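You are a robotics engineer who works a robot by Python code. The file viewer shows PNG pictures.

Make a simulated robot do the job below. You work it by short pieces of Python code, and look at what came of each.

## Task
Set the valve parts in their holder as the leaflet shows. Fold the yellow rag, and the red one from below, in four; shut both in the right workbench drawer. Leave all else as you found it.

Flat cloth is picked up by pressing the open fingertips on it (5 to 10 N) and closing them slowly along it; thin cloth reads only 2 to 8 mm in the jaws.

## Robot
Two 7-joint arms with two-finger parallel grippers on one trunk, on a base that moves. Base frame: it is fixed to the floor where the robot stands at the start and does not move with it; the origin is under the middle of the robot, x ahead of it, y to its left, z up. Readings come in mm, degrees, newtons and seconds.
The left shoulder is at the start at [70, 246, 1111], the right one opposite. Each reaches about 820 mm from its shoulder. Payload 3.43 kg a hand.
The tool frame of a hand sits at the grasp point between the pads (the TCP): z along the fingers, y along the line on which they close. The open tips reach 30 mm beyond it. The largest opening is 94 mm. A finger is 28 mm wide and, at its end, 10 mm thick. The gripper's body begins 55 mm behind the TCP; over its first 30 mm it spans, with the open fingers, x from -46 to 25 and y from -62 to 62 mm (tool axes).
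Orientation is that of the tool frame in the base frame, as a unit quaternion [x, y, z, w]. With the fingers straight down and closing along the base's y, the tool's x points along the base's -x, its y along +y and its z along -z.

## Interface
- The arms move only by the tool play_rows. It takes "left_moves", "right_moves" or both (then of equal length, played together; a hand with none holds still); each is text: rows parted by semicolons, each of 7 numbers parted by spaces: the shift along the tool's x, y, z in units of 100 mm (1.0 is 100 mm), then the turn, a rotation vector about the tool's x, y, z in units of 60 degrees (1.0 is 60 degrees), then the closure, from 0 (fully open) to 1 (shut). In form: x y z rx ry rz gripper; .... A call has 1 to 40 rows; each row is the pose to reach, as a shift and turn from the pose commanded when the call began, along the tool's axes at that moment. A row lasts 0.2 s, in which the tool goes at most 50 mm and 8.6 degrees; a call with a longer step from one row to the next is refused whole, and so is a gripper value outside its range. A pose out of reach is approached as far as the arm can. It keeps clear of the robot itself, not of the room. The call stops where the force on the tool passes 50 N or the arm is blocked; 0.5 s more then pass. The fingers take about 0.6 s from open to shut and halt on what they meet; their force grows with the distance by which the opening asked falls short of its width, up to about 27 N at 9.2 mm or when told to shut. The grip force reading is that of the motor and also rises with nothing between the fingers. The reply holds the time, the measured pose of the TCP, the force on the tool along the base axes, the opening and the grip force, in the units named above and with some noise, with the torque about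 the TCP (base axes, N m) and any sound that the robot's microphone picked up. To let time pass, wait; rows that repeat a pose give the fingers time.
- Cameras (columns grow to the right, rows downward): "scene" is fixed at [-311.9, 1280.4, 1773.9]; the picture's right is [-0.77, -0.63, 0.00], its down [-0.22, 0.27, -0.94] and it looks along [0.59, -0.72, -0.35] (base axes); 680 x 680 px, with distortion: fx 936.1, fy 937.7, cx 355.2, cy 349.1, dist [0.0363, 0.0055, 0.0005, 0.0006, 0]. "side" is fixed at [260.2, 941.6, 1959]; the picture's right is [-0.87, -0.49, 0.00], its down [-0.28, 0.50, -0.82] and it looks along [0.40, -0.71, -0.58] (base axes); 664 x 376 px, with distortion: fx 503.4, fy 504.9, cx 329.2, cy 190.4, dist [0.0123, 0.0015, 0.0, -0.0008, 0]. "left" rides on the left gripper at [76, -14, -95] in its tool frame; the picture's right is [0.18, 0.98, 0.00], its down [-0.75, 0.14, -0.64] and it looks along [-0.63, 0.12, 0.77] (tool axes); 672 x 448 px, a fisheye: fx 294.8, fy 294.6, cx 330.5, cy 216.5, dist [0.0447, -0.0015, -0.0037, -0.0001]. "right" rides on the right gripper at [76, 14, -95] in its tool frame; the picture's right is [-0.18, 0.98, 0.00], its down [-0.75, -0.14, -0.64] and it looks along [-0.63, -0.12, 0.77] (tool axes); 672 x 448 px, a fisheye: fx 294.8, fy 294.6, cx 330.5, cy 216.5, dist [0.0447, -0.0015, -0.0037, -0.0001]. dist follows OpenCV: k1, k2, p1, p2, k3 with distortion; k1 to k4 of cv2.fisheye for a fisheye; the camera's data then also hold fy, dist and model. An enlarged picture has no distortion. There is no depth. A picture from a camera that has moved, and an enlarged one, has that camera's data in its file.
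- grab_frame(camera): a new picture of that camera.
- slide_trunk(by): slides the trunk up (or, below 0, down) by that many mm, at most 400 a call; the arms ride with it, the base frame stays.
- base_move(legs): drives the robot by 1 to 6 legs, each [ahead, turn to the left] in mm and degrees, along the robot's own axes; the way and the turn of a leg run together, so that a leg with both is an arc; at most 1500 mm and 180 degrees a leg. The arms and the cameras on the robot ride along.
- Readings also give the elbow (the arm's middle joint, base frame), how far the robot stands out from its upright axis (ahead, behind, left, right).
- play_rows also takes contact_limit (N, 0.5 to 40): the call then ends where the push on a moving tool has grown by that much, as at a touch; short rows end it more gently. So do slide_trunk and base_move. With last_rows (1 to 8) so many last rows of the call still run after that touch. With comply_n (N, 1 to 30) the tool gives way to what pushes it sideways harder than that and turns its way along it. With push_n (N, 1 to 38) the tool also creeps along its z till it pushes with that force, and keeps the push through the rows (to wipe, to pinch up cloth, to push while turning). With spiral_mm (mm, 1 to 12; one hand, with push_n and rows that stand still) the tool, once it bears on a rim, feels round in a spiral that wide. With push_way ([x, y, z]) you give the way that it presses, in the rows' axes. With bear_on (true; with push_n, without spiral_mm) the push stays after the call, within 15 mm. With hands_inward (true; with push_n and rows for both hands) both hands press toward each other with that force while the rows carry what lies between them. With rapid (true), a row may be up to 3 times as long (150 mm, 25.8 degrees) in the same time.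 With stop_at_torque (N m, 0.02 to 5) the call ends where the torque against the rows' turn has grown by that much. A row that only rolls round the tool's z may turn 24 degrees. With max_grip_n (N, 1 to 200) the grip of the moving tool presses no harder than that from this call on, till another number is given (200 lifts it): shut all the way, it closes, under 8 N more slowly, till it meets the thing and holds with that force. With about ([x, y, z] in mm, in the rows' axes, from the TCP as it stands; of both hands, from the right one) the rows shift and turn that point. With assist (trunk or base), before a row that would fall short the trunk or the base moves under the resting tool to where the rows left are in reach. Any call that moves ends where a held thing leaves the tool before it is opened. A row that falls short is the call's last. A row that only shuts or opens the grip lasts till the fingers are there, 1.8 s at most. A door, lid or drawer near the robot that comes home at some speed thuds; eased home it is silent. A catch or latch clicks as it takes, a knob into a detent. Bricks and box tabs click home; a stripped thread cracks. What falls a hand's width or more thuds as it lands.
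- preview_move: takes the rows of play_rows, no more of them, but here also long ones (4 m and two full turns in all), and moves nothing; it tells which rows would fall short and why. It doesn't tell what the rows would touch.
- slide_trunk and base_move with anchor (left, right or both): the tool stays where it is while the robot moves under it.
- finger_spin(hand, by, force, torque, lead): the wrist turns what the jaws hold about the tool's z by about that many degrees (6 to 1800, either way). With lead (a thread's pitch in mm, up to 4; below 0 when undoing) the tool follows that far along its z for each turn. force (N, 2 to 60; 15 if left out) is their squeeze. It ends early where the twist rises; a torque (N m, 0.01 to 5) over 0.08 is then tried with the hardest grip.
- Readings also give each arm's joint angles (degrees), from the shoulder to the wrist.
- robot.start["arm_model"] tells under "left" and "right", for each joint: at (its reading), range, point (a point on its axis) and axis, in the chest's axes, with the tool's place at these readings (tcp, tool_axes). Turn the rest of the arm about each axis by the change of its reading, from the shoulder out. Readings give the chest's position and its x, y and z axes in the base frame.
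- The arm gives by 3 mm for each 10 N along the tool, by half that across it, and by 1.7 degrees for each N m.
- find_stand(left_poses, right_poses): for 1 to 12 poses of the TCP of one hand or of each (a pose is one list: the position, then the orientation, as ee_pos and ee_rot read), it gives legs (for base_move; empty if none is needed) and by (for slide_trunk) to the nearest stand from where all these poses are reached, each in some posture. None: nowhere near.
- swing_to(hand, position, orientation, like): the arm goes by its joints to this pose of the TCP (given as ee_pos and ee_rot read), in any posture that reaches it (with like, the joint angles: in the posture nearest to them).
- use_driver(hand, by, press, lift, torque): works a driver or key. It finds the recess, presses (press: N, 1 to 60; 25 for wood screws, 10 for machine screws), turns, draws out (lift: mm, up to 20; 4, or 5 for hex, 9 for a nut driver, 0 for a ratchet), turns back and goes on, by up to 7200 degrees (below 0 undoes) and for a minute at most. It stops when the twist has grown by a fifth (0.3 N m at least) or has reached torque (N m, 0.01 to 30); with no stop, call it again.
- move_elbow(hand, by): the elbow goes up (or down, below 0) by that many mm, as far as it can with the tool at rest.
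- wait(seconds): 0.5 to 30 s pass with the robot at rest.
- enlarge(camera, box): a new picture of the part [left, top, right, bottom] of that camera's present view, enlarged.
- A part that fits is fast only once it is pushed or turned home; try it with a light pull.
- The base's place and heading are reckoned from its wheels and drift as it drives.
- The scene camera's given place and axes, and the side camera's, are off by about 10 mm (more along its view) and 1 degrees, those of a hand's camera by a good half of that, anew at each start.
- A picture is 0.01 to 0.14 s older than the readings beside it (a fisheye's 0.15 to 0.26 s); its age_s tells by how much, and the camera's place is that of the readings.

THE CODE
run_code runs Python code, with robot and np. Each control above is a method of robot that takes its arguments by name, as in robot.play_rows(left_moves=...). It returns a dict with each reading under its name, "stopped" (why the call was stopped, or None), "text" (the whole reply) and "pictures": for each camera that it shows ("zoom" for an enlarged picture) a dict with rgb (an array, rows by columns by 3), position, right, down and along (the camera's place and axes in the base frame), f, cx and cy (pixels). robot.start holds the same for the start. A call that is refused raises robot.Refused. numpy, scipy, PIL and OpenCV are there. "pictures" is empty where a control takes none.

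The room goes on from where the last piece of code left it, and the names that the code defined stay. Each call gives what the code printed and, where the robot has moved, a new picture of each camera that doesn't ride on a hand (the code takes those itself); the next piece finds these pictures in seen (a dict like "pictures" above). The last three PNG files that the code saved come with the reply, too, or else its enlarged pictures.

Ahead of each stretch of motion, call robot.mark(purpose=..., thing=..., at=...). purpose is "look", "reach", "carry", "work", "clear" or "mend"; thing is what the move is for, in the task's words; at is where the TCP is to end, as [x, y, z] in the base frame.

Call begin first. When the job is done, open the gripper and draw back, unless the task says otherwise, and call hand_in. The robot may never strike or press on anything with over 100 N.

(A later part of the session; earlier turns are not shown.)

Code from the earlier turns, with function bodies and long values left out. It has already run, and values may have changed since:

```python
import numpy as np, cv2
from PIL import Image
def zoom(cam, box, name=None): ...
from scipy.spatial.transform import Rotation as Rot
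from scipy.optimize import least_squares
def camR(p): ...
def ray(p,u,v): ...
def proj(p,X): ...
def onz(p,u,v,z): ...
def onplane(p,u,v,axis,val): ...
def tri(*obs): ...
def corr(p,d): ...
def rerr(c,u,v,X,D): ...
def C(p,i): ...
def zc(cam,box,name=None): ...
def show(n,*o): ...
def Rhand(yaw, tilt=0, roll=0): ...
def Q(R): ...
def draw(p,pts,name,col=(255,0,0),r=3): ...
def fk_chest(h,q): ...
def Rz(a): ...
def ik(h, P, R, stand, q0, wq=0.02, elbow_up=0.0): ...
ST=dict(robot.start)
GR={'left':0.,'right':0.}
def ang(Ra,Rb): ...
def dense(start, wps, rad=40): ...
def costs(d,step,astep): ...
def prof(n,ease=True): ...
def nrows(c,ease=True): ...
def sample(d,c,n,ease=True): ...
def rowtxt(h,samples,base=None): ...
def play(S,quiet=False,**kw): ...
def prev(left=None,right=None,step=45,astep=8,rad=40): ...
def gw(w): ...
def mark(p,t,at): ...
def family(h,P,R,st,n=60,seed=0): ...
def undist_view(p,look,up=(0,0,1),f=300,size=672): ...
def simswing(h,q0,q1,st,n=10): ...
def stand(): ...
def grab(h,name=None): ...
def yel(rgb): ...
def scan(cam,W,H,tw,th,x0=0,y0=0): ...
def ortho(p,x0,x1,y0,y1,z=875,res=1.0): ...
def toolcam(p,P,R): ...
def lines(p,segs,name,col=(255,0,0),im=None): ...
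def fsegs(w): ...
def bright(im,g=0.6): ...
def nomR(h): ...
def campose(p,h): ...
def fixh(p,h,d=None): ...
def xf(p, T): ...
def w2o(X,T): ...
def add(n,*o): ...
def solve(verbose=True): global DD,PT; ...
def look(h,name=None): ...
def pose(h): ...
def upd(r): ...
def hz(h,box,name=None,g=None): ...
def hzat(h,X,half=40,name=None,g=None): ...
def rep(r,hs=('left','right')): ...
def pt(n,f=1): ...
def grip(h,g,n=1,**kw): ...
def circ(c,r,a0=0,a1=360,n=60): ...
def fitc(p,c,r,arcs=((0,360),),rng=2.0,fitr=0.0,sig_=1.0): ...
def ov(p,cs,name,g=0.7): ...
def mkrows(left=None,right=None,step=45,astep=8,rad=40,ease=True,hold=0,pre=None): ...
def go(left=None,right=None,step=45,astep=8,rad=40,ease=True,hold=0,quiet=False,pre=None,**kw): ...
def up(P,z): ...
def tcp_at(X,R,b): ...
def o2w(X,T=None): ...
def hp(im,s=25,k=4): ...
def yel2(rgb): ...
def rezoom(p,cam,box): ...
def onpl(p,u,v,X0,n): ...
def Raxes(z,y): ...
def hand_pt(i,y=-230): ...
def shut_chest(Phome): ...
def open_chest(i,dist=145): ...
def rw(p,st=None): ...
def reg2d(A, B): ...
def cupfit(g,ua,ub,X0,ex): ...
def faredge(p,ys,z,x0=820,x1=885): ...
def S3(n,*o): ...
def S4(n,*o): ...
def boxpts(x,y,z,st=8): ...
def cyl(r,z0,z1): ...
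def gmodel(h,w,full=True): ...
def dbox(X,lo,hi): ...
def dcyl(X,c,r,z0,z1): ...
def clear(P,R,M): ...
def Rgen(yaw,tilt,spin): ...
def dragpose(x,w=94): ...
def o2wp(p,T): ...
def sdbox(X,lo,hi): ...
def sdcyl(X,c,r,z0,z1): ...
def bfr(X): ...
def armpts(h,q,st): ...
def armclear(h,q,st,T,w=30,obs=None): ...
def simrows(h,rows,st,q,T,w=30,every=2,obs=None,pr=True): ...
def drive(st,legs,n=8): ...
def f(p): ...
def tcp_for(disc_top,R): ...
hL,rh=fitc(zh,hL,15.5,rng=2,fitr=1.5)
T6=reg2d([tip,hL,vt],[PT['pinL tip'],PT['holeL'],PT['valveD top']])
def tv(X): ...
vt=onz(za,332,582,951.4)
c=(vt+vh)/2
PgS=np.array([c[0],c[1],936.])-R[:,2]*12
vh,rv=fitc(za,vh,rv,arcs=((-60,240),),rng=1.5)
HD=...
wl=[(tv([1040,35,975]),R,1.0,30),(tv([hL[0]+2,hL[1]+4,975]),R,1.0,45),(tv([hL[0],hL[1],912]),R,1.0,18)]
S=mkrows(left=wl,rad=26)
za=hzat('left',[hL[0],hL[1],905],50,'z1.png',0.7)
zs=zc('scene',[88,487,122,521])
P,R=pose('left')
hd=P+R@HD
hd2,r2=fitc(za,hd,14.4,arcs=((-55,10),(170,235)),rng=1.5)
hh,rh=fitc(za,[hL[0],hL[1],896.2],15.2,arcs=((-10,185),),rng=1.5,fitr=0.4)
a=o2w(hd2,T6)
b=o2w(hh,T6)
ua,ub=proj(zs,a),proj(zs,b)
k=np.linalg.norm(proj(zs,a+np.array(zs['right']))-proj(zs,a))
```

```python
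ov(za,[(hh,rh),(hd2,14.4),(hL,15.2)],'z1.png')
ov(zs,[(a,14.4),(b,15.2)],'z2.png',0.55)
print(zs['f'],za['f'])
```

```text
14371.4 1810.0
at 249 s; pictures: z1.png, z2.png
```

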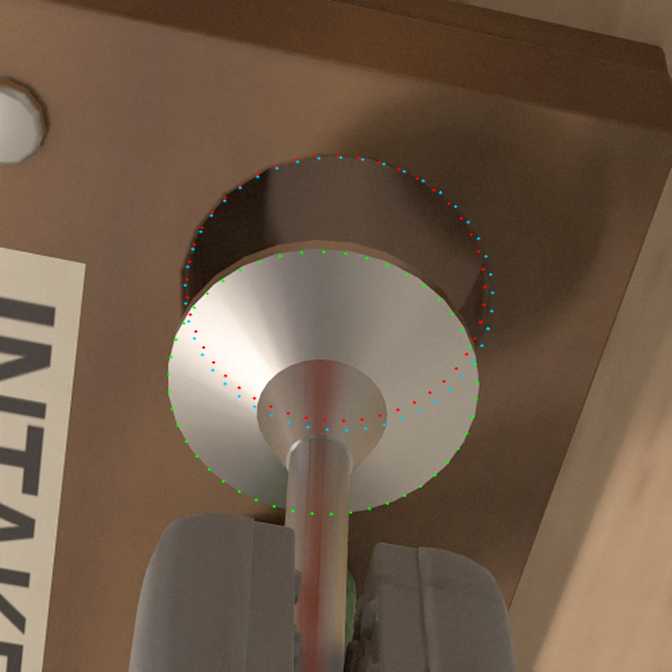

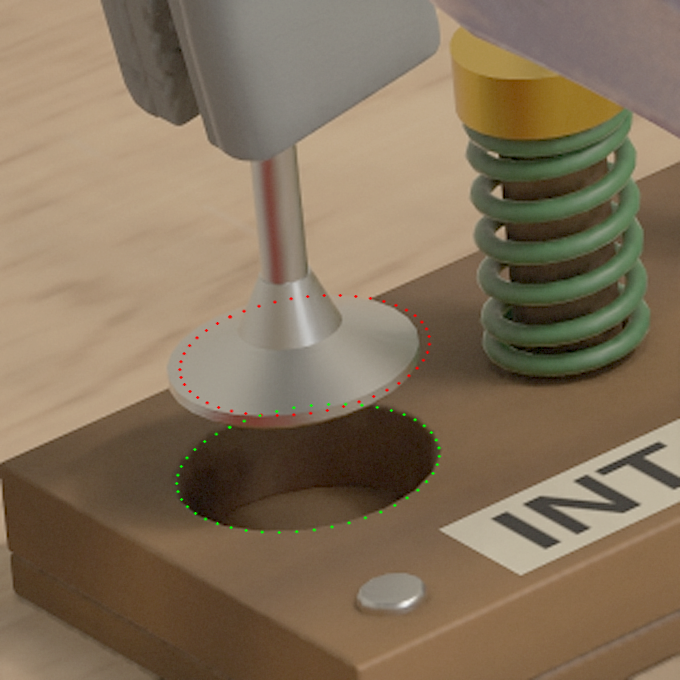

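```python
P,R=pose('left')
d=np.array([0.6,-1.2,0])
r=go(left=[(P+d+[0,0,-7],R,1.0,5),(P+d+[0,0,-27.3],R,1.0,3.5)],rad=3,contact_limit=3.5)
P2,R2=pose('left'); print('head',P2+R2@HD)
za=hzat('left',[hL[0],hL[1],895],50,'z1.png',0.7)
zs=zc('scene',[84,483,126,525]); Image.fromarray(bright(zs['rgb'],0.55)).save('z2.png')
```

```text
t 251.1 stopped: None
  left [988.94, 388.07, 952.67] z [-0.001, -0.173, -0.985] w 4.8 gf 16.3 F [1.0, -0.4, 2.0] M [0.03, -0.05, 0.0] elb [665.0, 489.0, 1096.0] q [ 138.  128.   64.   84.  -68. -120.  -32.]
  | left joints allow a turn about the tool's z of: [150.0, -220.0]
  chest [272.1, 192.2, 1219.9]
head [989.  384.6 885.9]
at 251 s; pictures: scene, side, z1.png, z2.png
```

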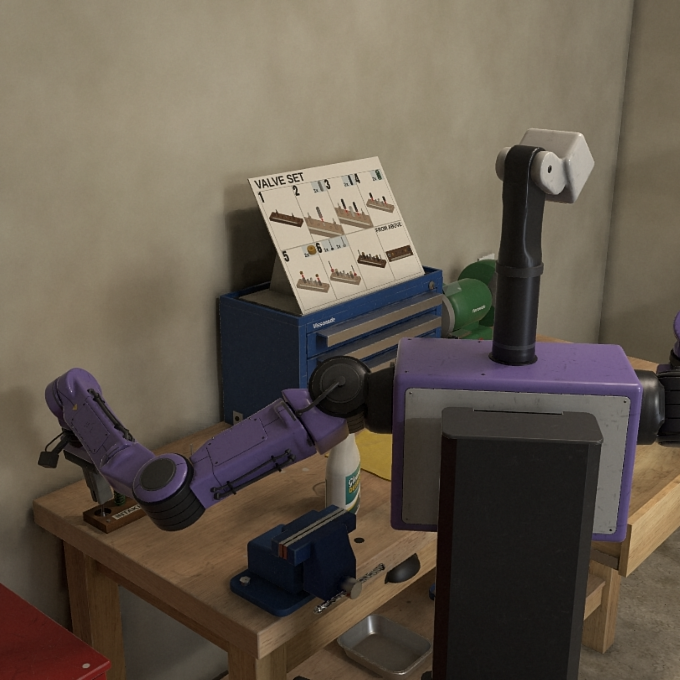

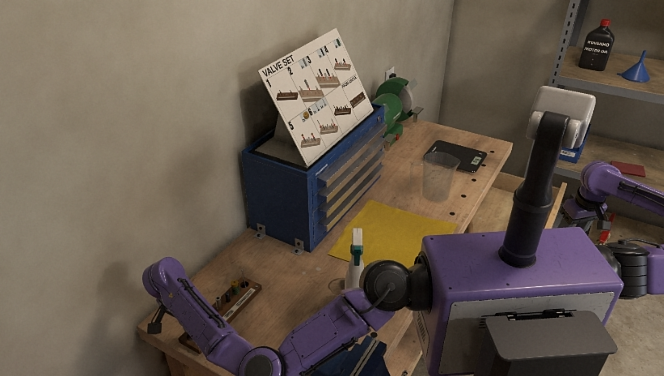

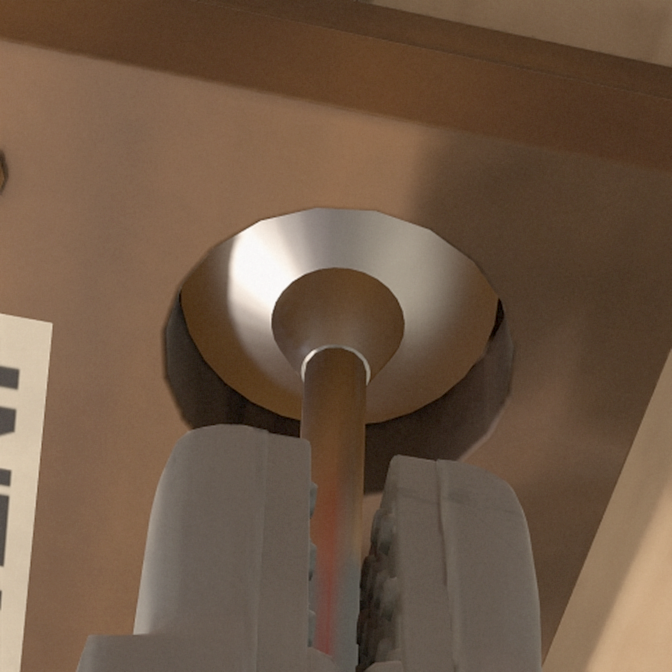

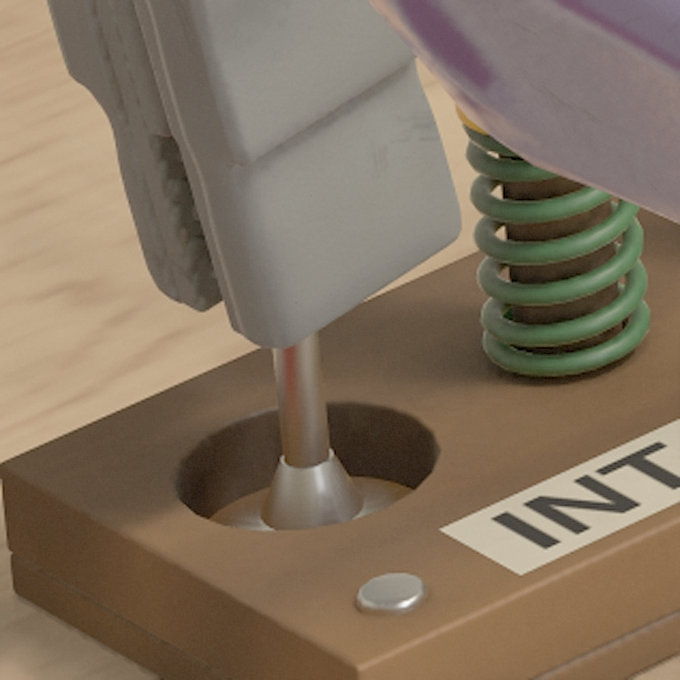

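```python
pR=look('right','R.png')
print(pose('right'),stand())
pL=look('left','L.png')
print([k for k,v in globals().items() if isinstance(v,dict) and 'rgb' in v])
print(proj(pR,w2o([700,-40,240],T6)))
```

```text
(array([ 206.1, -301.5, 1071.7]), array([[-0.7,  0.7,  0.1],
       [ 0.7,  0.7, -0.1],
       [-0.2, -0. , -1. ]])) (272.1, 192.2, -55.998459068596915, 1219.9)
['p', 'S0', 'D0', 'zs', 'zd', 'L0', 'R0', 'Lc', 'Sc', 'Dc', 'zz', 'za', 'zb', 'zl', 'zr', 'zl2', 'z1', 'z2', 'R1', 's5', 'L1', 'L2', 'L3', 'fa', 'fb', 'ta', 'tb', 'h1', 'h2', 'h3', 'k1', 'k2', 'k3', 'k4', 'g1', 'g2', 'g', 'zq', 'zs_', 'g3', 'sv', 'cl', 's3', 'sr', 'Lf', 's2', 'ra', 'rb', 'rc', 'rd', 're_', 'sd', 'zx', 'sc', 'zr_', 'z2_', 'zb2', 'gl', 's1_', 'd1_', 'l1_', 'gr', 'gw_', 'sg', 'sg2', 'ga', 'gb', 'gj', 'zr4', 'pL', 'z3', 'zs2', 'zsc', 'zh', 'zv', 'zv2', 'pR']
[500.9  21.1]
at 251 s; pictures: R.png, L.png
```

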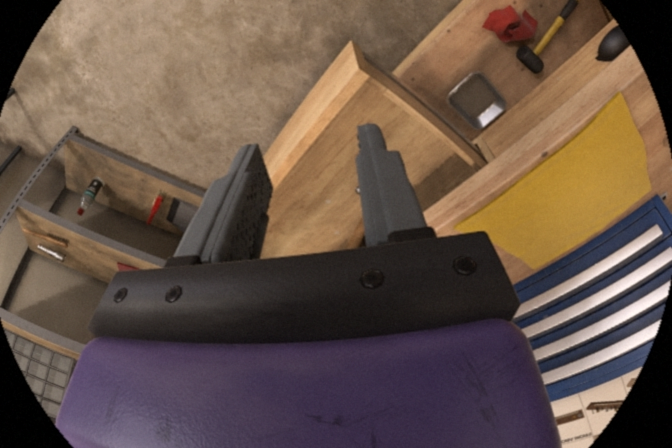

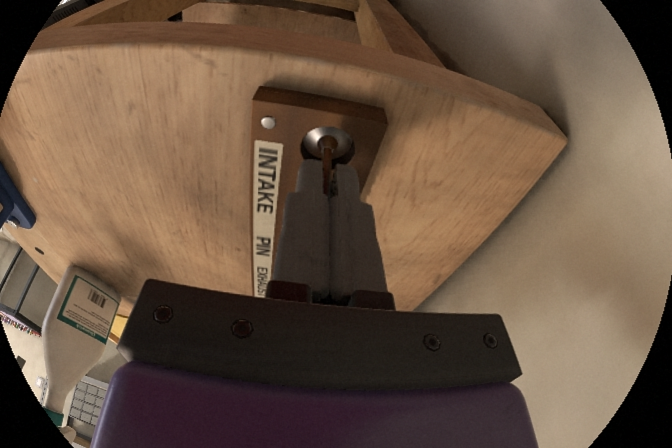

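```python
zred=hz('right',[470,0,550,56],'z1.png',0.75)
zy=hz('right',[440,80,672,280],'z2.png')
zred_w=xf(zred,T6)
```

```text
at 251 s; pictures: z1.png, z2.png
```

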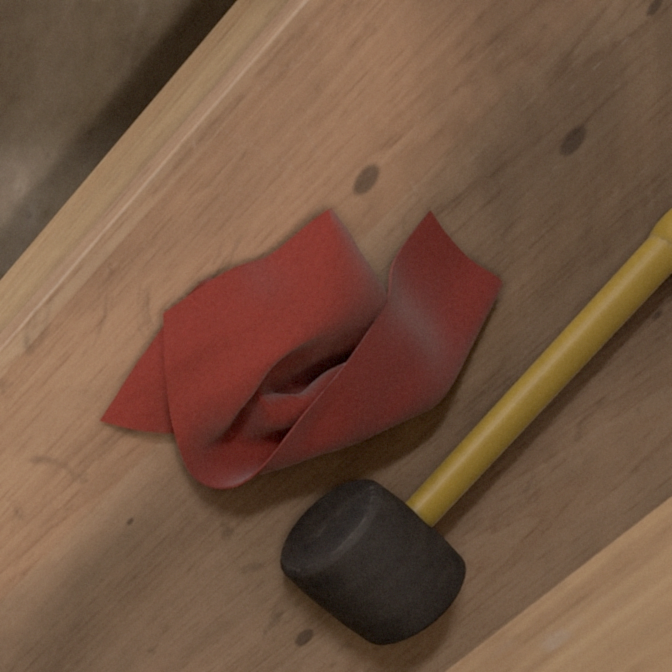

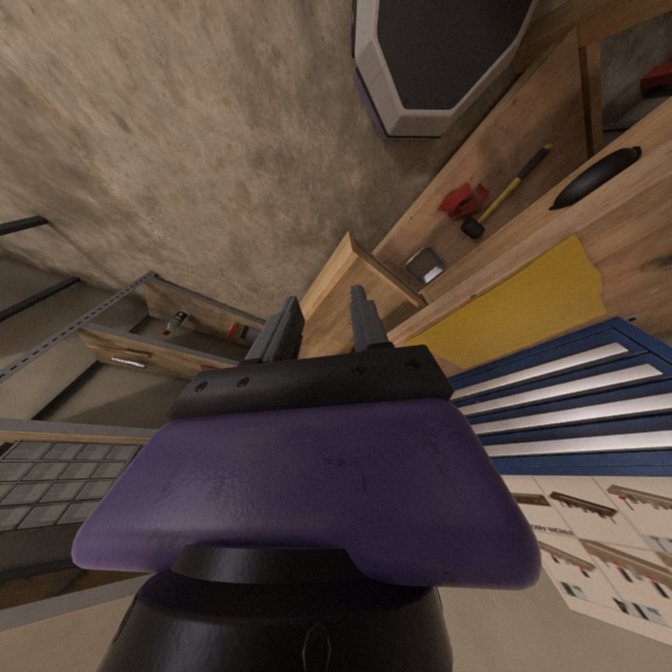

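```python
Z0=np.zeros(6)
ql=np.array([113,29,90,96,-32,-122,119.]); qr=np.array(ST['right_joint angles'])
for bx in (90,130,170):
    F=(bx,-240,-1.7,1220)
    print('stand',F)
    for h,P_,yaw,q in (('left',[688,-130,910],-90,ql),('right',[696,-352,910],90,qr),('left',[688,-130,910],90,ql),('right',[696,-352,910],-90,qr)):
        # continuous path from the ready pose
        for s in np.linspace(0,1,8):
            Pp=rw((470,130 if h=='left' else -130,1150),F)*(1-s)+np.array(P_)*s
            q,e,pts=ik(h,Pp,Rhand(yaw*s+2),F,q)
        print(' ',h,yaw,np.round(q),round(e,1),'elb',np.round(pts[3]),armclear(h,q,F,Z0,60))
for nm,(u,v) in {'c1':(100,421),'c2':(331,209),'c3':(430,211),'c4':(501,281),'c5':(165,312),'loop':(215,487),'m':(440,402)}.items(): print(nm,np.round(onz(zred_w,u,v,238)))
```

```text
stand (90, -240, -1.7, 1220)
  left -90 [  69.   23.  104.   68.  -77. -106.  -10.] 0.0 elb [ 431.   84. 1125.] (40, 'bottle')
  right 90 [  65.   14.  113.   59.  -83. -111.  -18.] 0.0 elb [ 417. -538. 1109.] (14, 'jug')
  left 90 [ 86.  23.  75.  68. -61. -87. 164.] 0.0 elb [ 446.   83. 1194.] (34, 'bottle')
  right -90 [ 80.  16.  85.  59. -66. -94. 158.] 0.0 elb [ 433. -548. 1169.] (63, 'jug')
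stand (130, -240, -1.7, 1220)
  left -90 [  67.   29.  103.   81.  -76. -107.   -3.] 0.0 elb [ 458.  114. 1121.] (18, 'bottle')
  right 90 [  61.   20.  114.   74.  -82. -115.   -9.] 0.0 elb [ 441. -571. 1094.] (14, 'jug')
  left 90 [ 88.  29.  74.  81. -64. -86. 171.] 0.0 elb [ 477.  111. 1201.] (7, 'bottle')
  right -90 [ 81.  23.  84.  74. -68. -93. 166.] 0.0 elb [ 463. -583. 1172.] (58, 'jug')
stand (170, -240, -1.7, 1220)
  left -90 [  65.   34.  102.   92.  -76. -107.    4.] 0.0 elb [ 486.  137. 1119.] (-6, 'bottle')
  right 90 [  58.   26.  113.   86.  -80. -117.   -2.] 0.0 elb [ 466. -597. 1085.] (13, 'jug')
  left 90 [101.  28.  56.  92. -60. -72. 172.] 0.0 elb [ 515.  112. 1256.] (11, 'bottle')
  right -90 [ 83.  28.  80.  86. -68. -91. 172.] 0.0 elb [ 495. -608. 1183.] (57, 'jug')
c1 [ 668. -102.  238.]
c2 [685.  22. 238.]
c3 [733.  53. 238.]
c4 [800.  63. 238.]
c5 [651. -53. 238.]
loop [762. -79. 238.]
m [834.  20. 238.]
at 251 s; pictures: none, as the robot has not moved
```

```python
st=stand(); P,R=pose('left'); Pr,Rr=pose('right')
PLr=rw((480,110,1195)); RLr=Rhand(st[2]-45,0)
PRr=rw((470,-150,1170)); RRr=Rhand(st[2]+50,0)
wl=[(P-R[:,2]*25+[0,0,40],R,gw(26),22),([830,110,1170],Rhand(-95,4),gw(50),45),([745,-40,1195],Rhand(-98,0),gw(60),45),(PLr,RLr,gw(60),45)]
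wr=[(PRr,RRr,gw(60),45)]
S=mkrows(left=wl,right=wr,rad=60)
S['left']=[(P,R,gw(26))]*2+S['left']; S['right']=[(Pr,Rr,GR['right'])]*2+S['right']
qL,m=simrows('left',S['left'],st,np.array(ST['left_joint angles']),T6,every=2)
qR,m2=simrows('right',S['right'],st,np.array(ST['right_joint angles']),T6,every=6)
print(robot.preview_move(left_moves=rowtxt('left',S['left']),right_moves=rowtxt('right',S['right']))['text'])
F6=np.r_[w2o([85,-275,0],T6)[:2],-1.7+0.4]
def f(p):
    e=drive(st,[(80,-42),(p[0],0),(-110,p[1]),(p[2],0)])[-1]; return [e[0]-F6[0],e[1]-F6[1],(e[2]-F6[2])*5]
s=least_squares(f,[450,96,-60]); print(s.x)
legs=[(80,-42),(s.x[0],0),(-110,s.x[1]),(s.x[2],0)]
for e in drive(st,legs,n=4): print(np.round(e),armclear('left',qL,e,T6,60),armclear('right',qR,e,T6,60),'col',np.round(rw((-200,0,0),e)))
```

```text
0 [989.0, 388.0, 953.0] e 0.0 elb [664.0, 489.0, 1095.0] q [137, 128, 64, 84, -68, -120, -32] (57, 'vise')
2 [989.0, 389.0, 961.0] e 0.0 elb [664.0, 490.0, 1098.0] q [137, 128, 65, 85, -67, -121, -31] (60, 'vise')
4 [988.0, 389.0, 998.0] e 0.0 elb [668.0, 495.0, 1113.0] q [133, 126, 70, 86, -61, -127, -26] (74, 'vise')
6 [971.0, 361.0, 1033.0] e 0.0 elb [668.0, 502.0, 1129.0] q [128, 124, 75, 93, -54, -130, -17] (88, 'vise')
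8 [935.0, 297.0, 1069.0] e 0.0 elb [675.0, 505.0, 1151.0] q [121, 121, 79, 106, -47, -132, -2] (104, 'vise')
10 [897.0, 229.0, 1105.0] e 0.0 elb [698.0, 494.0, 1177.0] q [116, 114, 84, 114, -39, -133, 13] (119, 'bottle')
12 [859.0, 162.0, 1142.0] e 0.0 elb [734.0, 463.0, 1205.0] q [112, 104, 90, 118, -31, -136, 29] (103, 'bottle')
14 [820.0, 92.0, 1171.0] e 0.0 elb [771.0, 410.0, 1233.0] q [113, 90, 92, 118, -25, -138, 44] (83, 'bottle')
16 [778.0, 19.0, 1185.0] e 0.0 elb [795.0, 340.0, 1263.0] q [113, 74, 91, 113, -24, -136, 52] (63, 'bottle')
18 [730.0, -51.0, 1194.0] e 0.0 elb [798.0, 264.0, 1289.0] q [113, 58, 90, 107, -24, -132, 57] (88, 'bottle')
20 [669.0, -110.0, 1195.0] e 0.0 elb [783.0, 195.0, 1306.0] q [112, 44, 91, 101, -26, -128, 61] (82, 'bottle')
22 [632.0, -144.0, 1195.0] e 0.0 elb [765.0, 155.0, 1313.0] q [111, 35, 91, 96, -27, -126, 62] (76, 'bottle')
0 [206.0, -301.0, 1072.0] e 0.0 elb [-131.0, -169.0, 1239.0] q [59, 96, 128, 137, -56, -103, 64] (394, 'vise')
6 [250.0, -297.0, 1093.0] e 0.0 elb [-89.0, -218.0, 1207.0] q [63, 81, 129, 132, -48, -119, 71] (391, 'jug')
12 [314.0, -291.0, 1123.0] e 0.0 elb [-13.0, -268.0, 1196.0] q [75, 63, 123, 123, -37, -136, 78] (349, 'jug')
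18 [377.0, -285.0, 1154.0] e 0.0 elb [63.0, -291.0, 1215.0] q [85, 48, 116, 111, -29, -144, 77] (308, 'jug')
22 [411.0, -281.0, 1170.0] e 0.0 elb [102.0, -294.0, 1229.0] q [89, 40, 114, 103, -25, -148, 74] (291, 'jug')
every row is in reach
[474.6  96.7 -75.3]
[ 282.  175.  -66. 1220.] (28, 'bottle') (330, 'jug') col [202. 358.   0.]
[ 288.  156.  -77. 1220.] (14, 'bottle') (400, 'jug') col [243. 351.   0.]
[ 291.  136.  -87. 1220.] (23, 'bottle') (416, 'vise') col [282. 336.   0.]
[ 290.  116.  -98. 1220.] (54, 'bottle') (417, 'vise') col [318. 314.   0.]
[ 273.   -2.  -98. 1220.] (138, 'bottle') (477, 'vise') col [301. 197.   0.]
[ 257. -119.  -98. 1220.] (218, 'jug') (519, 'jug') col [285.  79.   0.]
[ 240. -237.  -98. 1220.] (183, 'jug') (549, 'jug') col [268. -38.   0.]
[ 224. -354.  -98. 1220.] (169, 'jug') (562, 'scale') col [ 251. -156.    0.]
[ 222. -327.  -74. 1220.] (165, 'leaflet') (396, 'scale') col [ 166. -135.    0.]
[ 209. -303.  -50. 1220.] (140, 'leaflet') (270, 'jug') col [  79. -150.    0.]
[ 187. -286.  -25. 1220.] (133, 'bottle') (133, 'jug') col [   7. -200.    0.]
[ 161. -280.   -1. 1220.] (146, 'bottle') (118, 'jug') col [ -39. -275.    0.]
[ 142. -279.   -1. 1220.] (156, 'bottle') (118, 'jug') col [ -58. -275.    0.]
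[ 123. -279.   -1. 1220.] (165, 'bottle') (119, 'jug') col [ -77. -274.    0.]
[ 104. -278.   -1. 1220.] (176, 'bottle') (121, 'jug') col [ -96. -274.    0.]
[  85. -278.   -1. 1220.] (187, 'bottle') (125, 'jug') col [-115. -274.    0.]
at 251 s; pictures: scene, side
```

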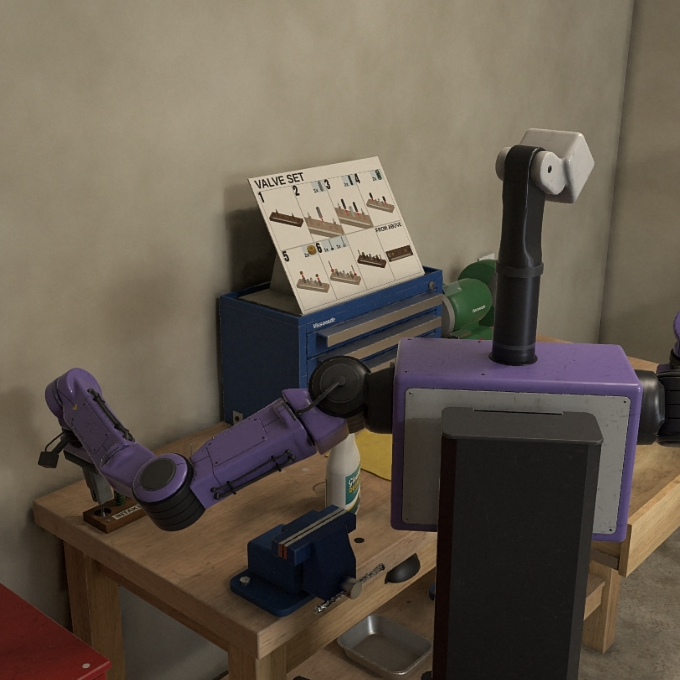

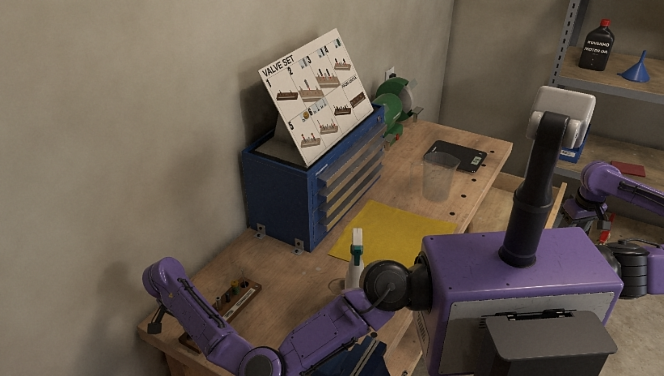

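```python
PRr=rw((470,-150,1130)); RRr=Rhand(st[2]+55,0)
wr=[(PRr,RRr,gw(60),45)]
S=mkrows(left=wl,right=wr,rad=60)
S['left']=[(P,R,gw(26))]*2+S['left']; S['right']=[(Pr,Rr,GR['right'])]*2+S['right']
mark('clear','valve parts: silver intake valve',PLr)
r=play(S,max_grip_n=200)
zs=zc('scene',[70,425,230,545],'z1.png')
zs2=zc('side',[165,250,285,370],'z2.png')
zl=zc('scene',[240,150,430,320],'z3.png')
```

```text
t 256.5 stopped: None
  left [633.02, -144.87, 1195.0] z [0.0, -0.004, -1.0] w 60.3 gf 0.0 F [0.2, 1.0, 0.1] M [-0.15, 0.04, -0.05] elb [767.0, 156.0, 1311.0] q [ 111.   35.   92.   96.  -27. -126.   63.]
  right [411.27, -280.63, 1129.58] z [-0.001, 0.005, -1.0] w 58.4 gf 0.0 F [5.3, -2.5, -1.1] M [0.29, 0.61, -0.09] elb [94.0, -294.0, 1213.0] q [  85.   42.  111.  106.  -35. -139.   62.]
  | left joints allow a turn about the tool's z of: [260.0, -180.0]
  | right joints allow a turn about the tool's z of: [210.0, -250.0]
  chest [272.5, 192.2, 1221.5]
at 256 s; pictures: scene, side, z1.png, z2.png, z3.png
```

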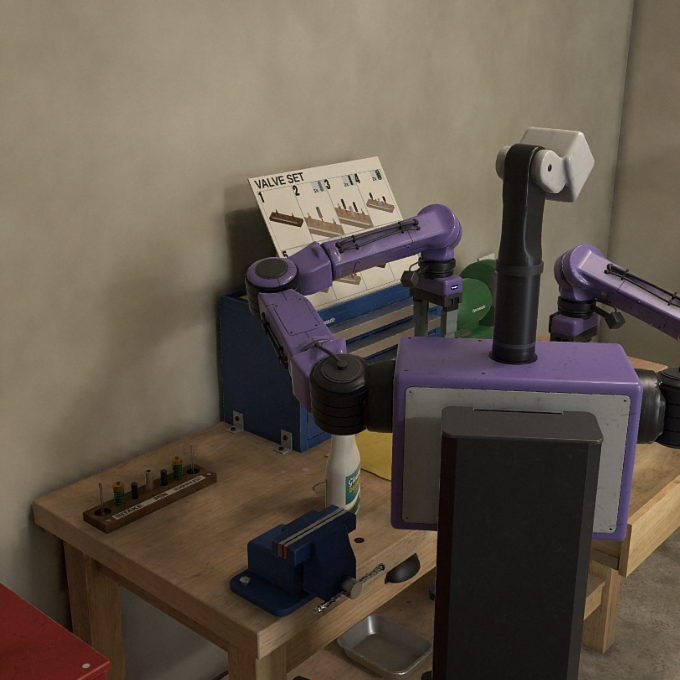

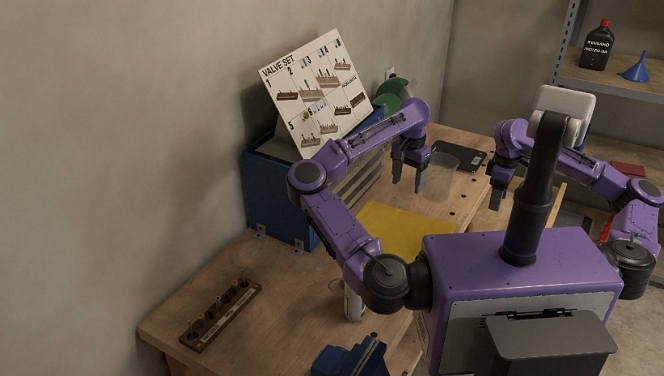

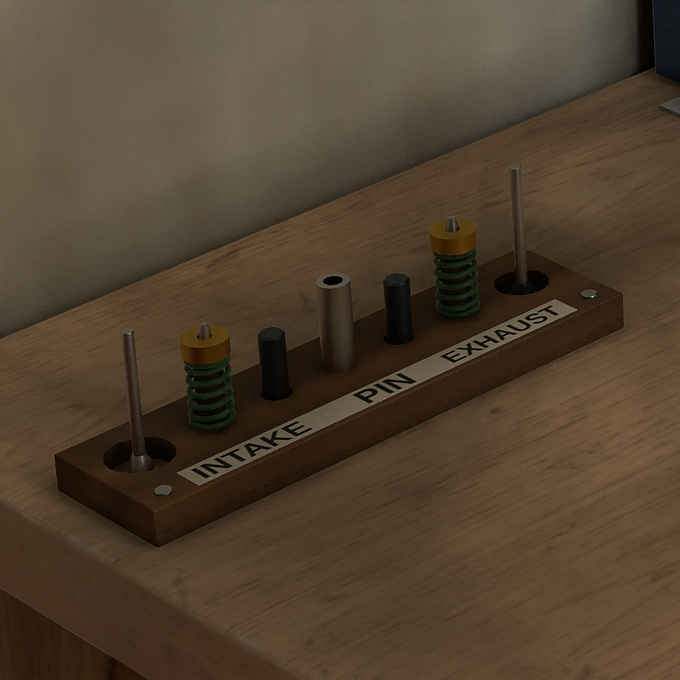

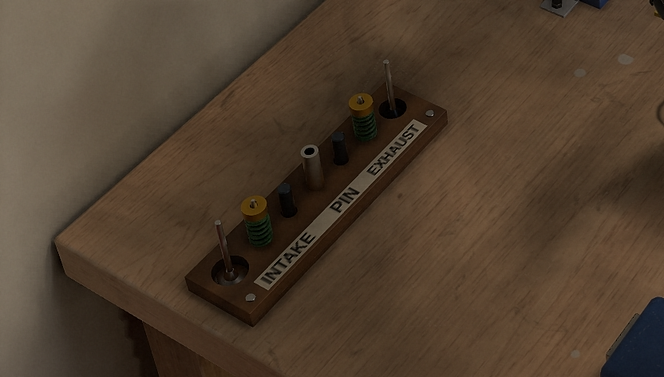

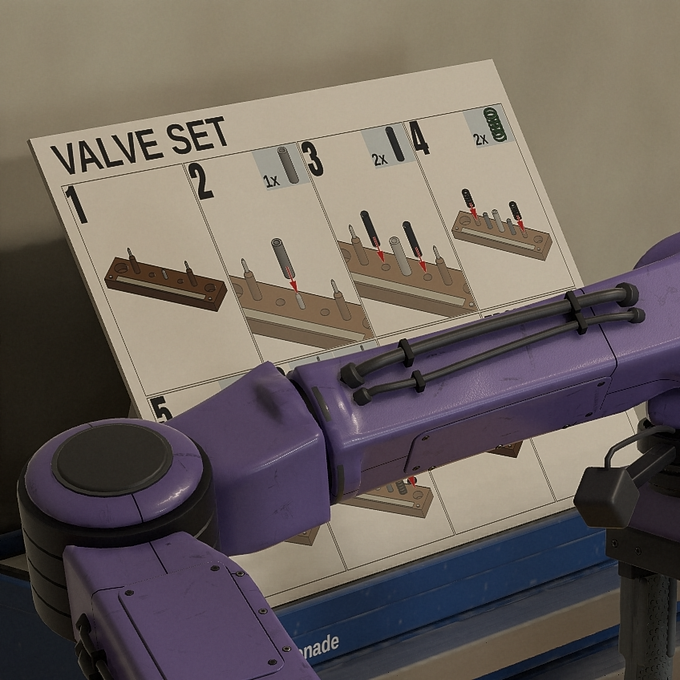

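```python
LV=xf(look('left','L.png'),T6); RVp=xf(look('right','R.png'),T6)
st=stand(); qL=np.array(ST['left_joint angles']); qR=np.array(ST['right_joint angles'])
def f(p):
    e=drive(st,[(35,-41),(p[0],0),(-110,p[1]),(p[2],0)])[-1]; return [e[0]-F6[0],e[1]-F6[1],(e[2]-F6[2])*5]
s=least_squares(f,[450,96,-60]); print(s.x)
legs=[(35,-41),(s.x[0],0),(-110,s.x[1]),(s.x[2],0)]
cl=[(np.round(e).tolist(),armclear('left',qL,e,T6,60)[0],armclear('right',qR,e,T6,60)[0]) for e in drive(st,legs,n=4)]; print(cl)
mark('reach','yellow rag',[690,-130,910])
r=upd(robot.base_move(legs=[[float(a),float(b)] for a,b in legs[:2]])); rep(r,()); st=stand(); print(st)
def f(p):
    e=drive(st,[(p[0],p[1]),(p[2],0)])[-1]; return [e[0]-F6[0],e[1]-F6[1],(e[2]-F6[2])*5]
s=least_squares(f,[-110,96,-60]); print(s.x)
LM=xf(look('left','L2.png'),T6)
```

```text
[516.2  95.7 -68.4]
[([277.0, 185.0, -66.0, 1222.0], 35, 319), ([280.0, 176.0, -76.0, 1222.0], 20, 393), ([281.0, 168.0, -87.0, 1222.0], 23, 415), ([280.0, 159.0, -97.0, 1222.0], 46, 415), ([265.0, 31.0, -97.0, 1222.0], 117, 471), ([249.0, -97.0, -97.0, 1222.0], 223, 504), ([233.0, -225.0, -97.0, 1222.0], 190, 531), ([218.0, -354.0, -97.0, 1222.0], 171, 546), ([215.0, -326.0, -73.0, 1222.0], 167, 377), ([202.0, -302.0, -49.0, 1222.0], 144, 237), ([180.0, -286.0, -25.0, 1222.0], 132, 103), ([154.0, -280.0, -1.0, 1222.0], 148, 77), ([137.0, -279.0, -1.0, 1222.0], 157, 78), ([120.0, -279.0, -1.0, 1222.0], 166, 79), ([102.0, -278.0, -1.0, 1222.0], 176, 83), ([85.0, -278.0, -1.0, 1222.0], 186, 88)]
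t 261.6 stopped: None
  chest [215.4, -354.6, 1221.5]
(215.4, -354.6, -97.11719905643274, 1221.5)
[-111.7   95.8  -65.3]
at 262 s; pictures: scene, side, L.png, R.png, L2.png
```

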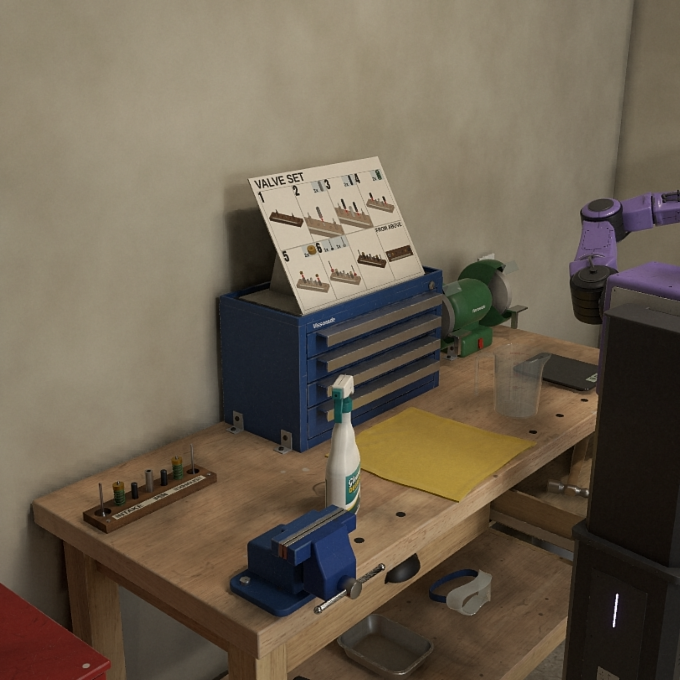

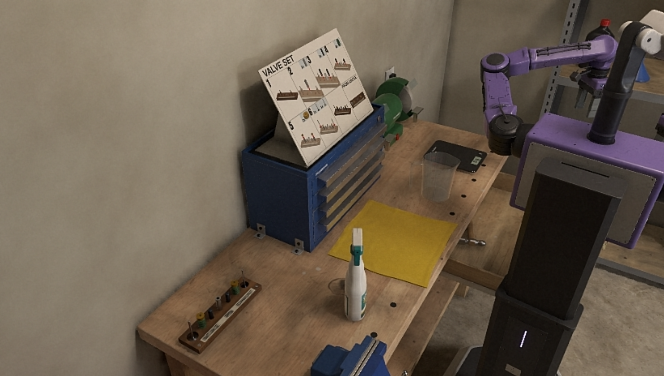

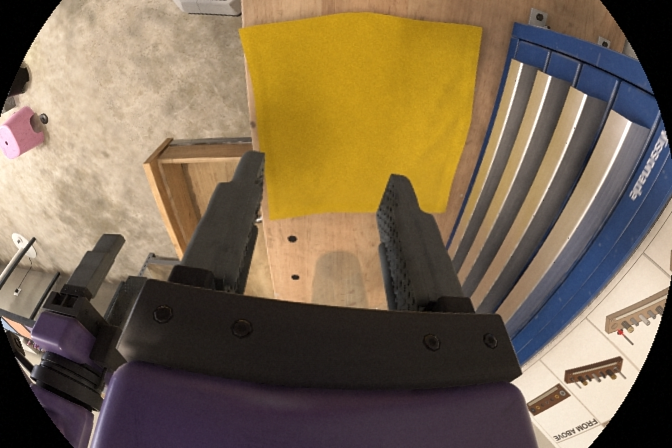

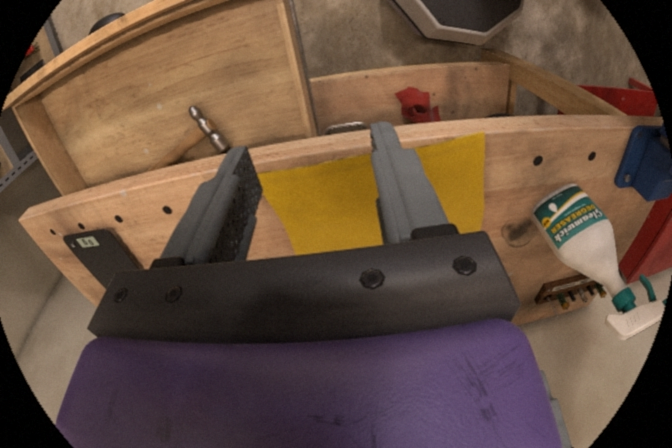

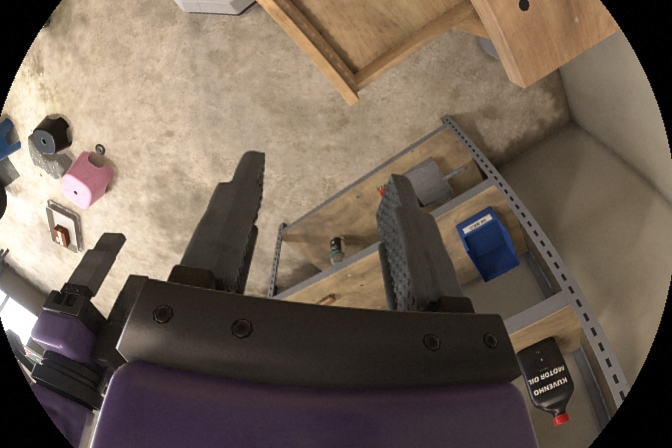

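```python
r=upd(robot.base_move(legs=[[float(s.x[0]),float(s.x[1])],[float(s.x[2]),0]])); rep(r); st=stand(); print(st)
pL=look('left','L.png'); pR=look('right','R.png')
```

```text
t 267.3 stopped: None
  left [573.83, -183.07, 1194.21] z [0.002, -0.002, -1.0] w 60.3 gf 0.1 F [-0.5, 0.8, 0.3] M [-0.12, -0.08, -0.04] elb [407.0, 102.0, 1312.0] q [ 111.   36.   91.   96.  -27. -126.   62.]
  right [553.49, -442.77, 1128.71] z [-0.005, 0.004, -1.0] w 58.4 gf 0.0 F [5.6, 2.6, -1.2] M [-0.29, 0.68, -0.08] elb [376.0, -708.0, 1214.0] q [  86.   42.  111.  106.  -35. -139.   62.]
  chest [90.1, -278.2, 1221.4]
(90.1, -278.2, -1.9255686862223325, 1221.4)
at 267 s; pictures: scene, side, L.png, R.png
```

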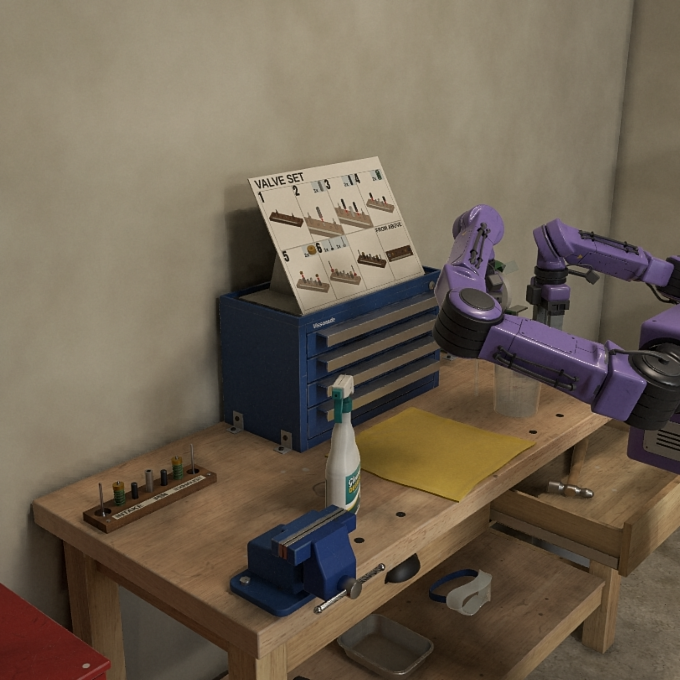

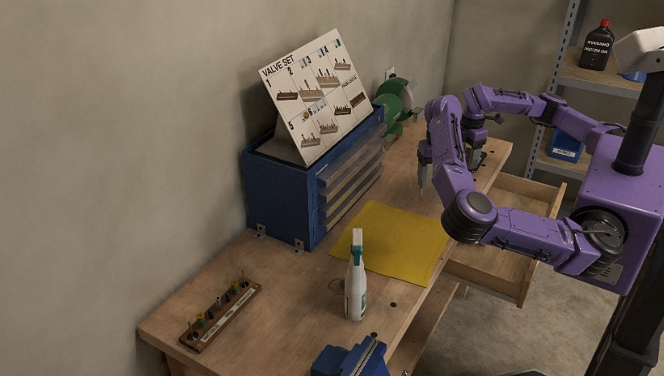

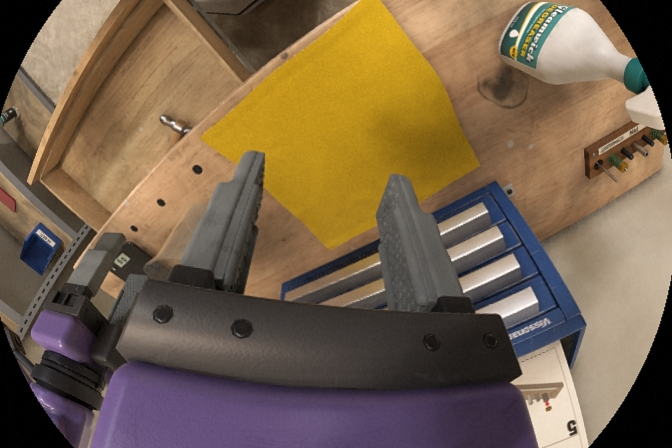

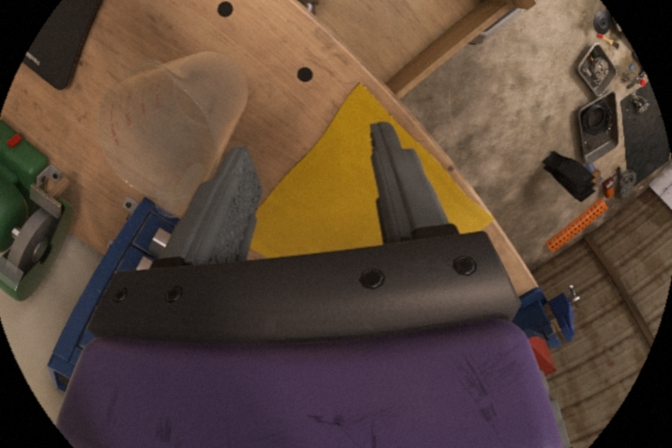

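```python
A=[onz(pL,197,170,878.5),onz(pL,161,202.5,878.5),onz(pR,305,74.5,878.5),onz(pR,225,9,878.5),onz(pL,202,136,882),onz(pL,480,166,882),onz(pL,330,249,882),onz(pR,361,82,882),onz(pR,494,220,882),onz(pL,594,173,896)]
B=[PT['dog3'],PT['dog4'],PT['dog3'],PT['dog4'],PT['yFR'],PT['yBL'],PT['yBR'],PT['yFR'],PT['yFL'],PT['holeR']]
T7=reg2d(A[:-1],B[:-1]); print(np.round(A))
def grid(im,x0,x1,y0,y1,res,stepg=50):
    im=im.copy()
    for x in range(int(np.ceil(x0/stepg)*stepg),int(x1),stepg):
        v=int(round((x1-x)/res)); cv2.line(im,(0,v),(8,v),(0,255,255),1); cv2.putText(im,str(x),(9,v+4),0,0.35,(0,255,255),1,cv2.LINE_AA)
        for y in range(int(np.ceil(y0/stepg)*stepg),int(y1),stepg):
            u=int(round((y1-y)/res)); cv2.drawMarker(im,(u,v),(0,255,255),cv2.MARKER_CROSS,5,1)
    for y in range(int(np.ceil(y0/stepg)*stepg),int(y1),stepg):
        u=int(round((y1-y)/res)); cv2.putText(im,str(y),(u-14,im.shape[0]-4),0,0.35,(0,255,255),1,cv2.LINE_AA)
    return im
def og(p,x0,x1,y0,y1,z=882,res=1.0,name=None,g=None,stepg=50):
    im=ortho(p,x0,x1,y0,y1,z,res)
    if g: im=bright(im,g)
    im=grid(im,x0,x1,y0,y1,res,stepg)
    if name: Image.fromarray(im).save(name)
    return im
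def inv(T):
    # transform that takes start-frame pictures into the odometry frame
    R=Rot.from_rotvec(np.radians(T[3:])).as_matrix(); return np.r_[-R.T@T[:3],-T[3:]]
def fz(cam,box,name=None,g=None):
    z=xf(zc(cam,box),inv(TT))
    if name: Image.fromarray(bright(z['rgb'],g) if g else z['rgb']).save(name)
    return z
TT=T7
og(pL,470,900,-640,160,res=0.8,name='o1.png')
zs=fz('side',[315,140,495,330],'z1.png'); og(zs,470,900,-640,160,res=0.8,name='o2.png')
```

```text
T [8.78, -18.19, -0.96] res [ 1.2 -3.5  1.3 -2.4  0.3 -2.1 -0.1 -2.4  0.5  6.   0.1 -0.6 -4.5  4.5 -2.5  2.2  3.8 -1.7]
[[ 575. -452.  878.]
 [ 574. -570.  878.]
 [ 574. -451.  878.]
 [ 572. -570.  878.]
 [ 539. -395.  882.]
 [ 844.  -56.  882.]
 [ 856. -376.  882.]
 [ 536. -398.  882.]
 [ 525.  -77.  882.]
 [ 993.  173.  896.]]
at 267 s; pictures: o1.png, z1.png, o2.png
```

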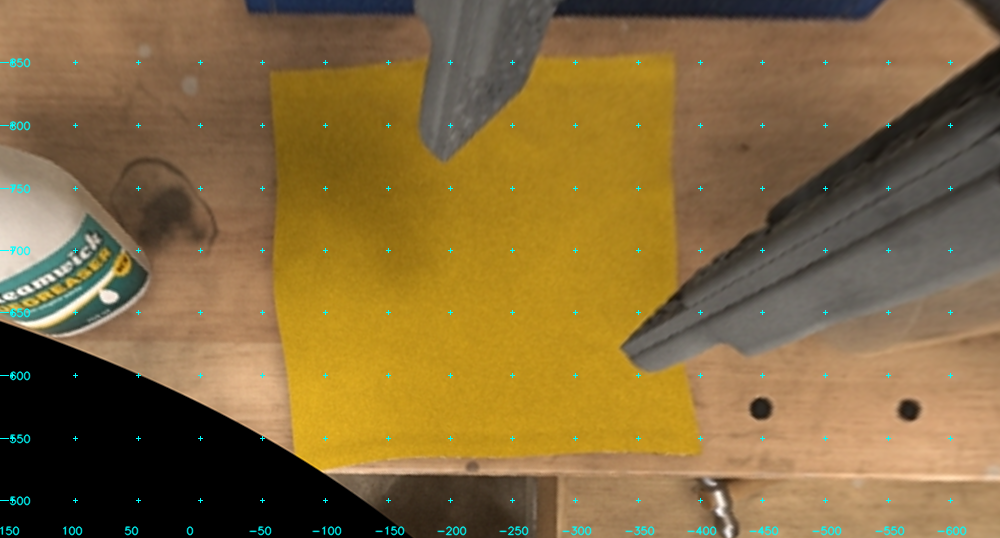

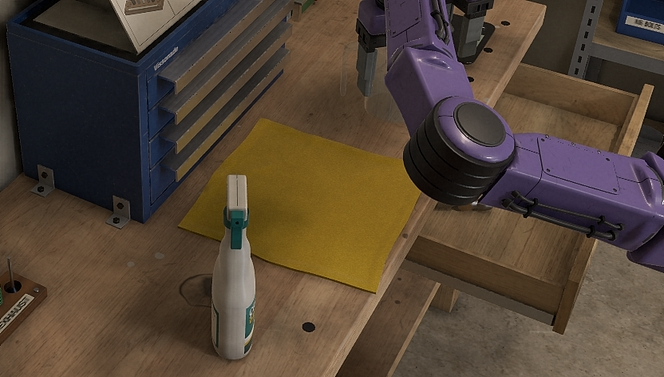

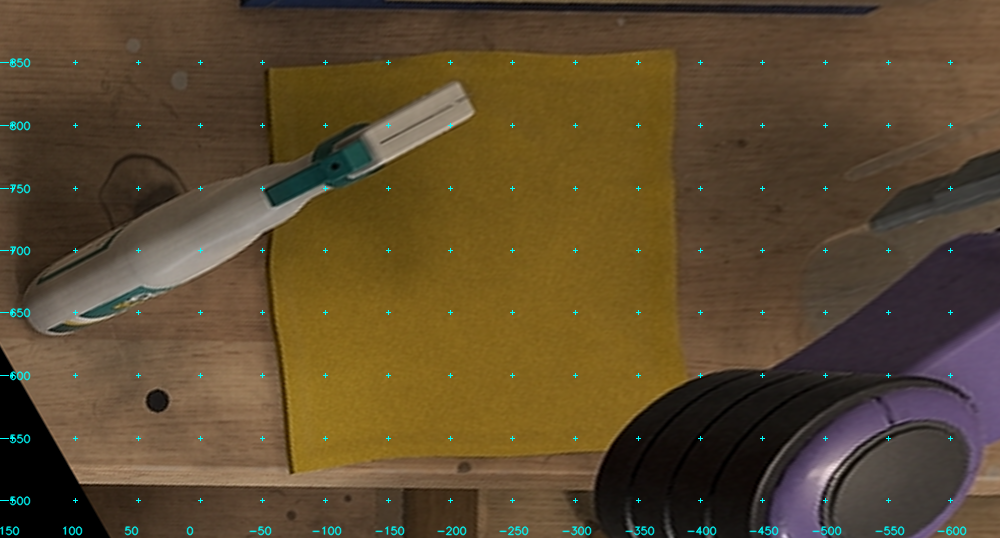

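```python
jc=w2o([663,-538,1020],TT); print(jc)
zj=hz('right',[70,20,290,240])
ov(zj,[(jc,65),([jc[0],jc[1],879],55)],'z1.png',0.9)
PLp=np.array([687,-104,912.]); PRp=np.array([698,-336,912.]); yawr=2.7
RLp=Rhand(-90+yawr); RRp=Rhand(90+yawr)
wl=[(up(PLp,1010),RLp,gw(64),45),(up(PLp,922),RLp,gw(64),25)]
wr=[([650,-335,1105],Rhand(80),gw(64),45),(up(PRp,1010),RRp,gw(64),45),(up(PRp,922),RRp,gw(64),25)]
S=mkrows(left=wl,right=wr,rad=60)
qL,m=simrows('left',S['left'],st,np.array(ST['left_joint angles']),TT,w=60,every=2)
qR,m2=simrows('right',S['right'],st,np.array(ST['right_joint angles']),TT,w=60,every=2)
from scipy.spatial import cKDTree
def handgap(S,w=60):
    out=[]
    for (a,Ra,_),(b,Rb,_) in zip(S['left'],S['right']):
        A=np.vstack(gmodel('left',w))@Ra.T+a; B=np.vstack(gmodel('right',w))@Rb.T+b; out.append(round(cKDTree(A).query(B)[0].min()))
    return out
print(handgap(S))
print(robot.preview_move(left_moves=rowtxt('left',S['left']),right_moves=rowtxt('right',S['right']))['text'])
```

```text
[ 667.1 -523.8 1020. ]
0 [581.0, -178.0, 1182.0] e 0.0 elb [412.0, 104.0, 1301.0] q [108, 36, 92, 96, -30, -125, 59] (170, 'bottle')
2 [615.0, -154.0, 1127.0] e 0.0 elb [418.0, 111.0, 1256.0] q [97, 38, 96, 93, -40, -124, 40] (119, 'bottle')
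4 [653.0, -128.0, 1065.0] e 0.0 elb [420.0, 111.0, 1213.0] q [87, 38, 100, 87, -52, -120, 17] (73, 'bottle')
6 [680.0, -109.0, 1011.0] e 0.0 elb [421.0, 104.0, 1181.0] q [79, 36, 102, 80, -61, -116, -4] (44, 'bottle')
8 [687.0, -104.0, 969.0] e 0.0 elb [420.0, 99.0, 1162.0] q [75, 35, 102, 77, -67, -110, -9] (36, 'bottle')
10 [687.0, -104.0, 931.0] e 0.0 elb [418.0, 95.0, 1145.0] q [71, 34, 102, 75, -72, -105, -13] (38, 'bottle')
11 [687.0, -104.0, 922.0] e 0.0 elb [417.0, 93.0, 1142.0] q [71, 34, 102, 74, -73, -104, -13] (39, 'bottle')
0 [564.0, -431.0, 1126.0] e 0.0 elb [388.0, -696.0, 1209.0] q [85, 39, 112, 104, -36, -139, 59] (80, 'jug')
2 [610.0, -379.0, 1115.0] e 0.0 elb [421.0, -633.0, 1193.0] q [81, 25, 114, 89, -43, -143, 46] (81, 'jug')
4 [659.0, -339.0, 1082.0] e 0.0 elb [435.0, -565.0, 1166.0] q [76, 11, 121, 71, -57, -143, 24] (105, 'jug')
6 [690.0, -336.0, 1017.0] e 0.0 elb [430.0, -537.0, 1139.0] q [70, 5, 123, 60, -75, -132, -1] (83, 'jug')
8 [698.0, -336.0, 972.0] e 0.0 elb [426.0, -529.0, 1124.0] q [67, 4, 122, 55, -84, -124, -10] (39, 'jug')
10 [698.0, -336.0, 931.0] e 0.0 elb [421.0, -525.0, 1110.0] q [65, 3, 121, 52, -89, -117, -15] (16, 'jug')
11 [698.0, -336.0, 922.0] e 0.0 elb [420.0, -523.0, 1108.0] q [64, 3, 121, 51, -90, -115, -17] (16, 'jug')
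[112, 100, 91, 84, 80, 89, 97, 101, 102, 102, 102, 102]
every row is in reach
at 267 s; pictures: scene, side, z1.png
```

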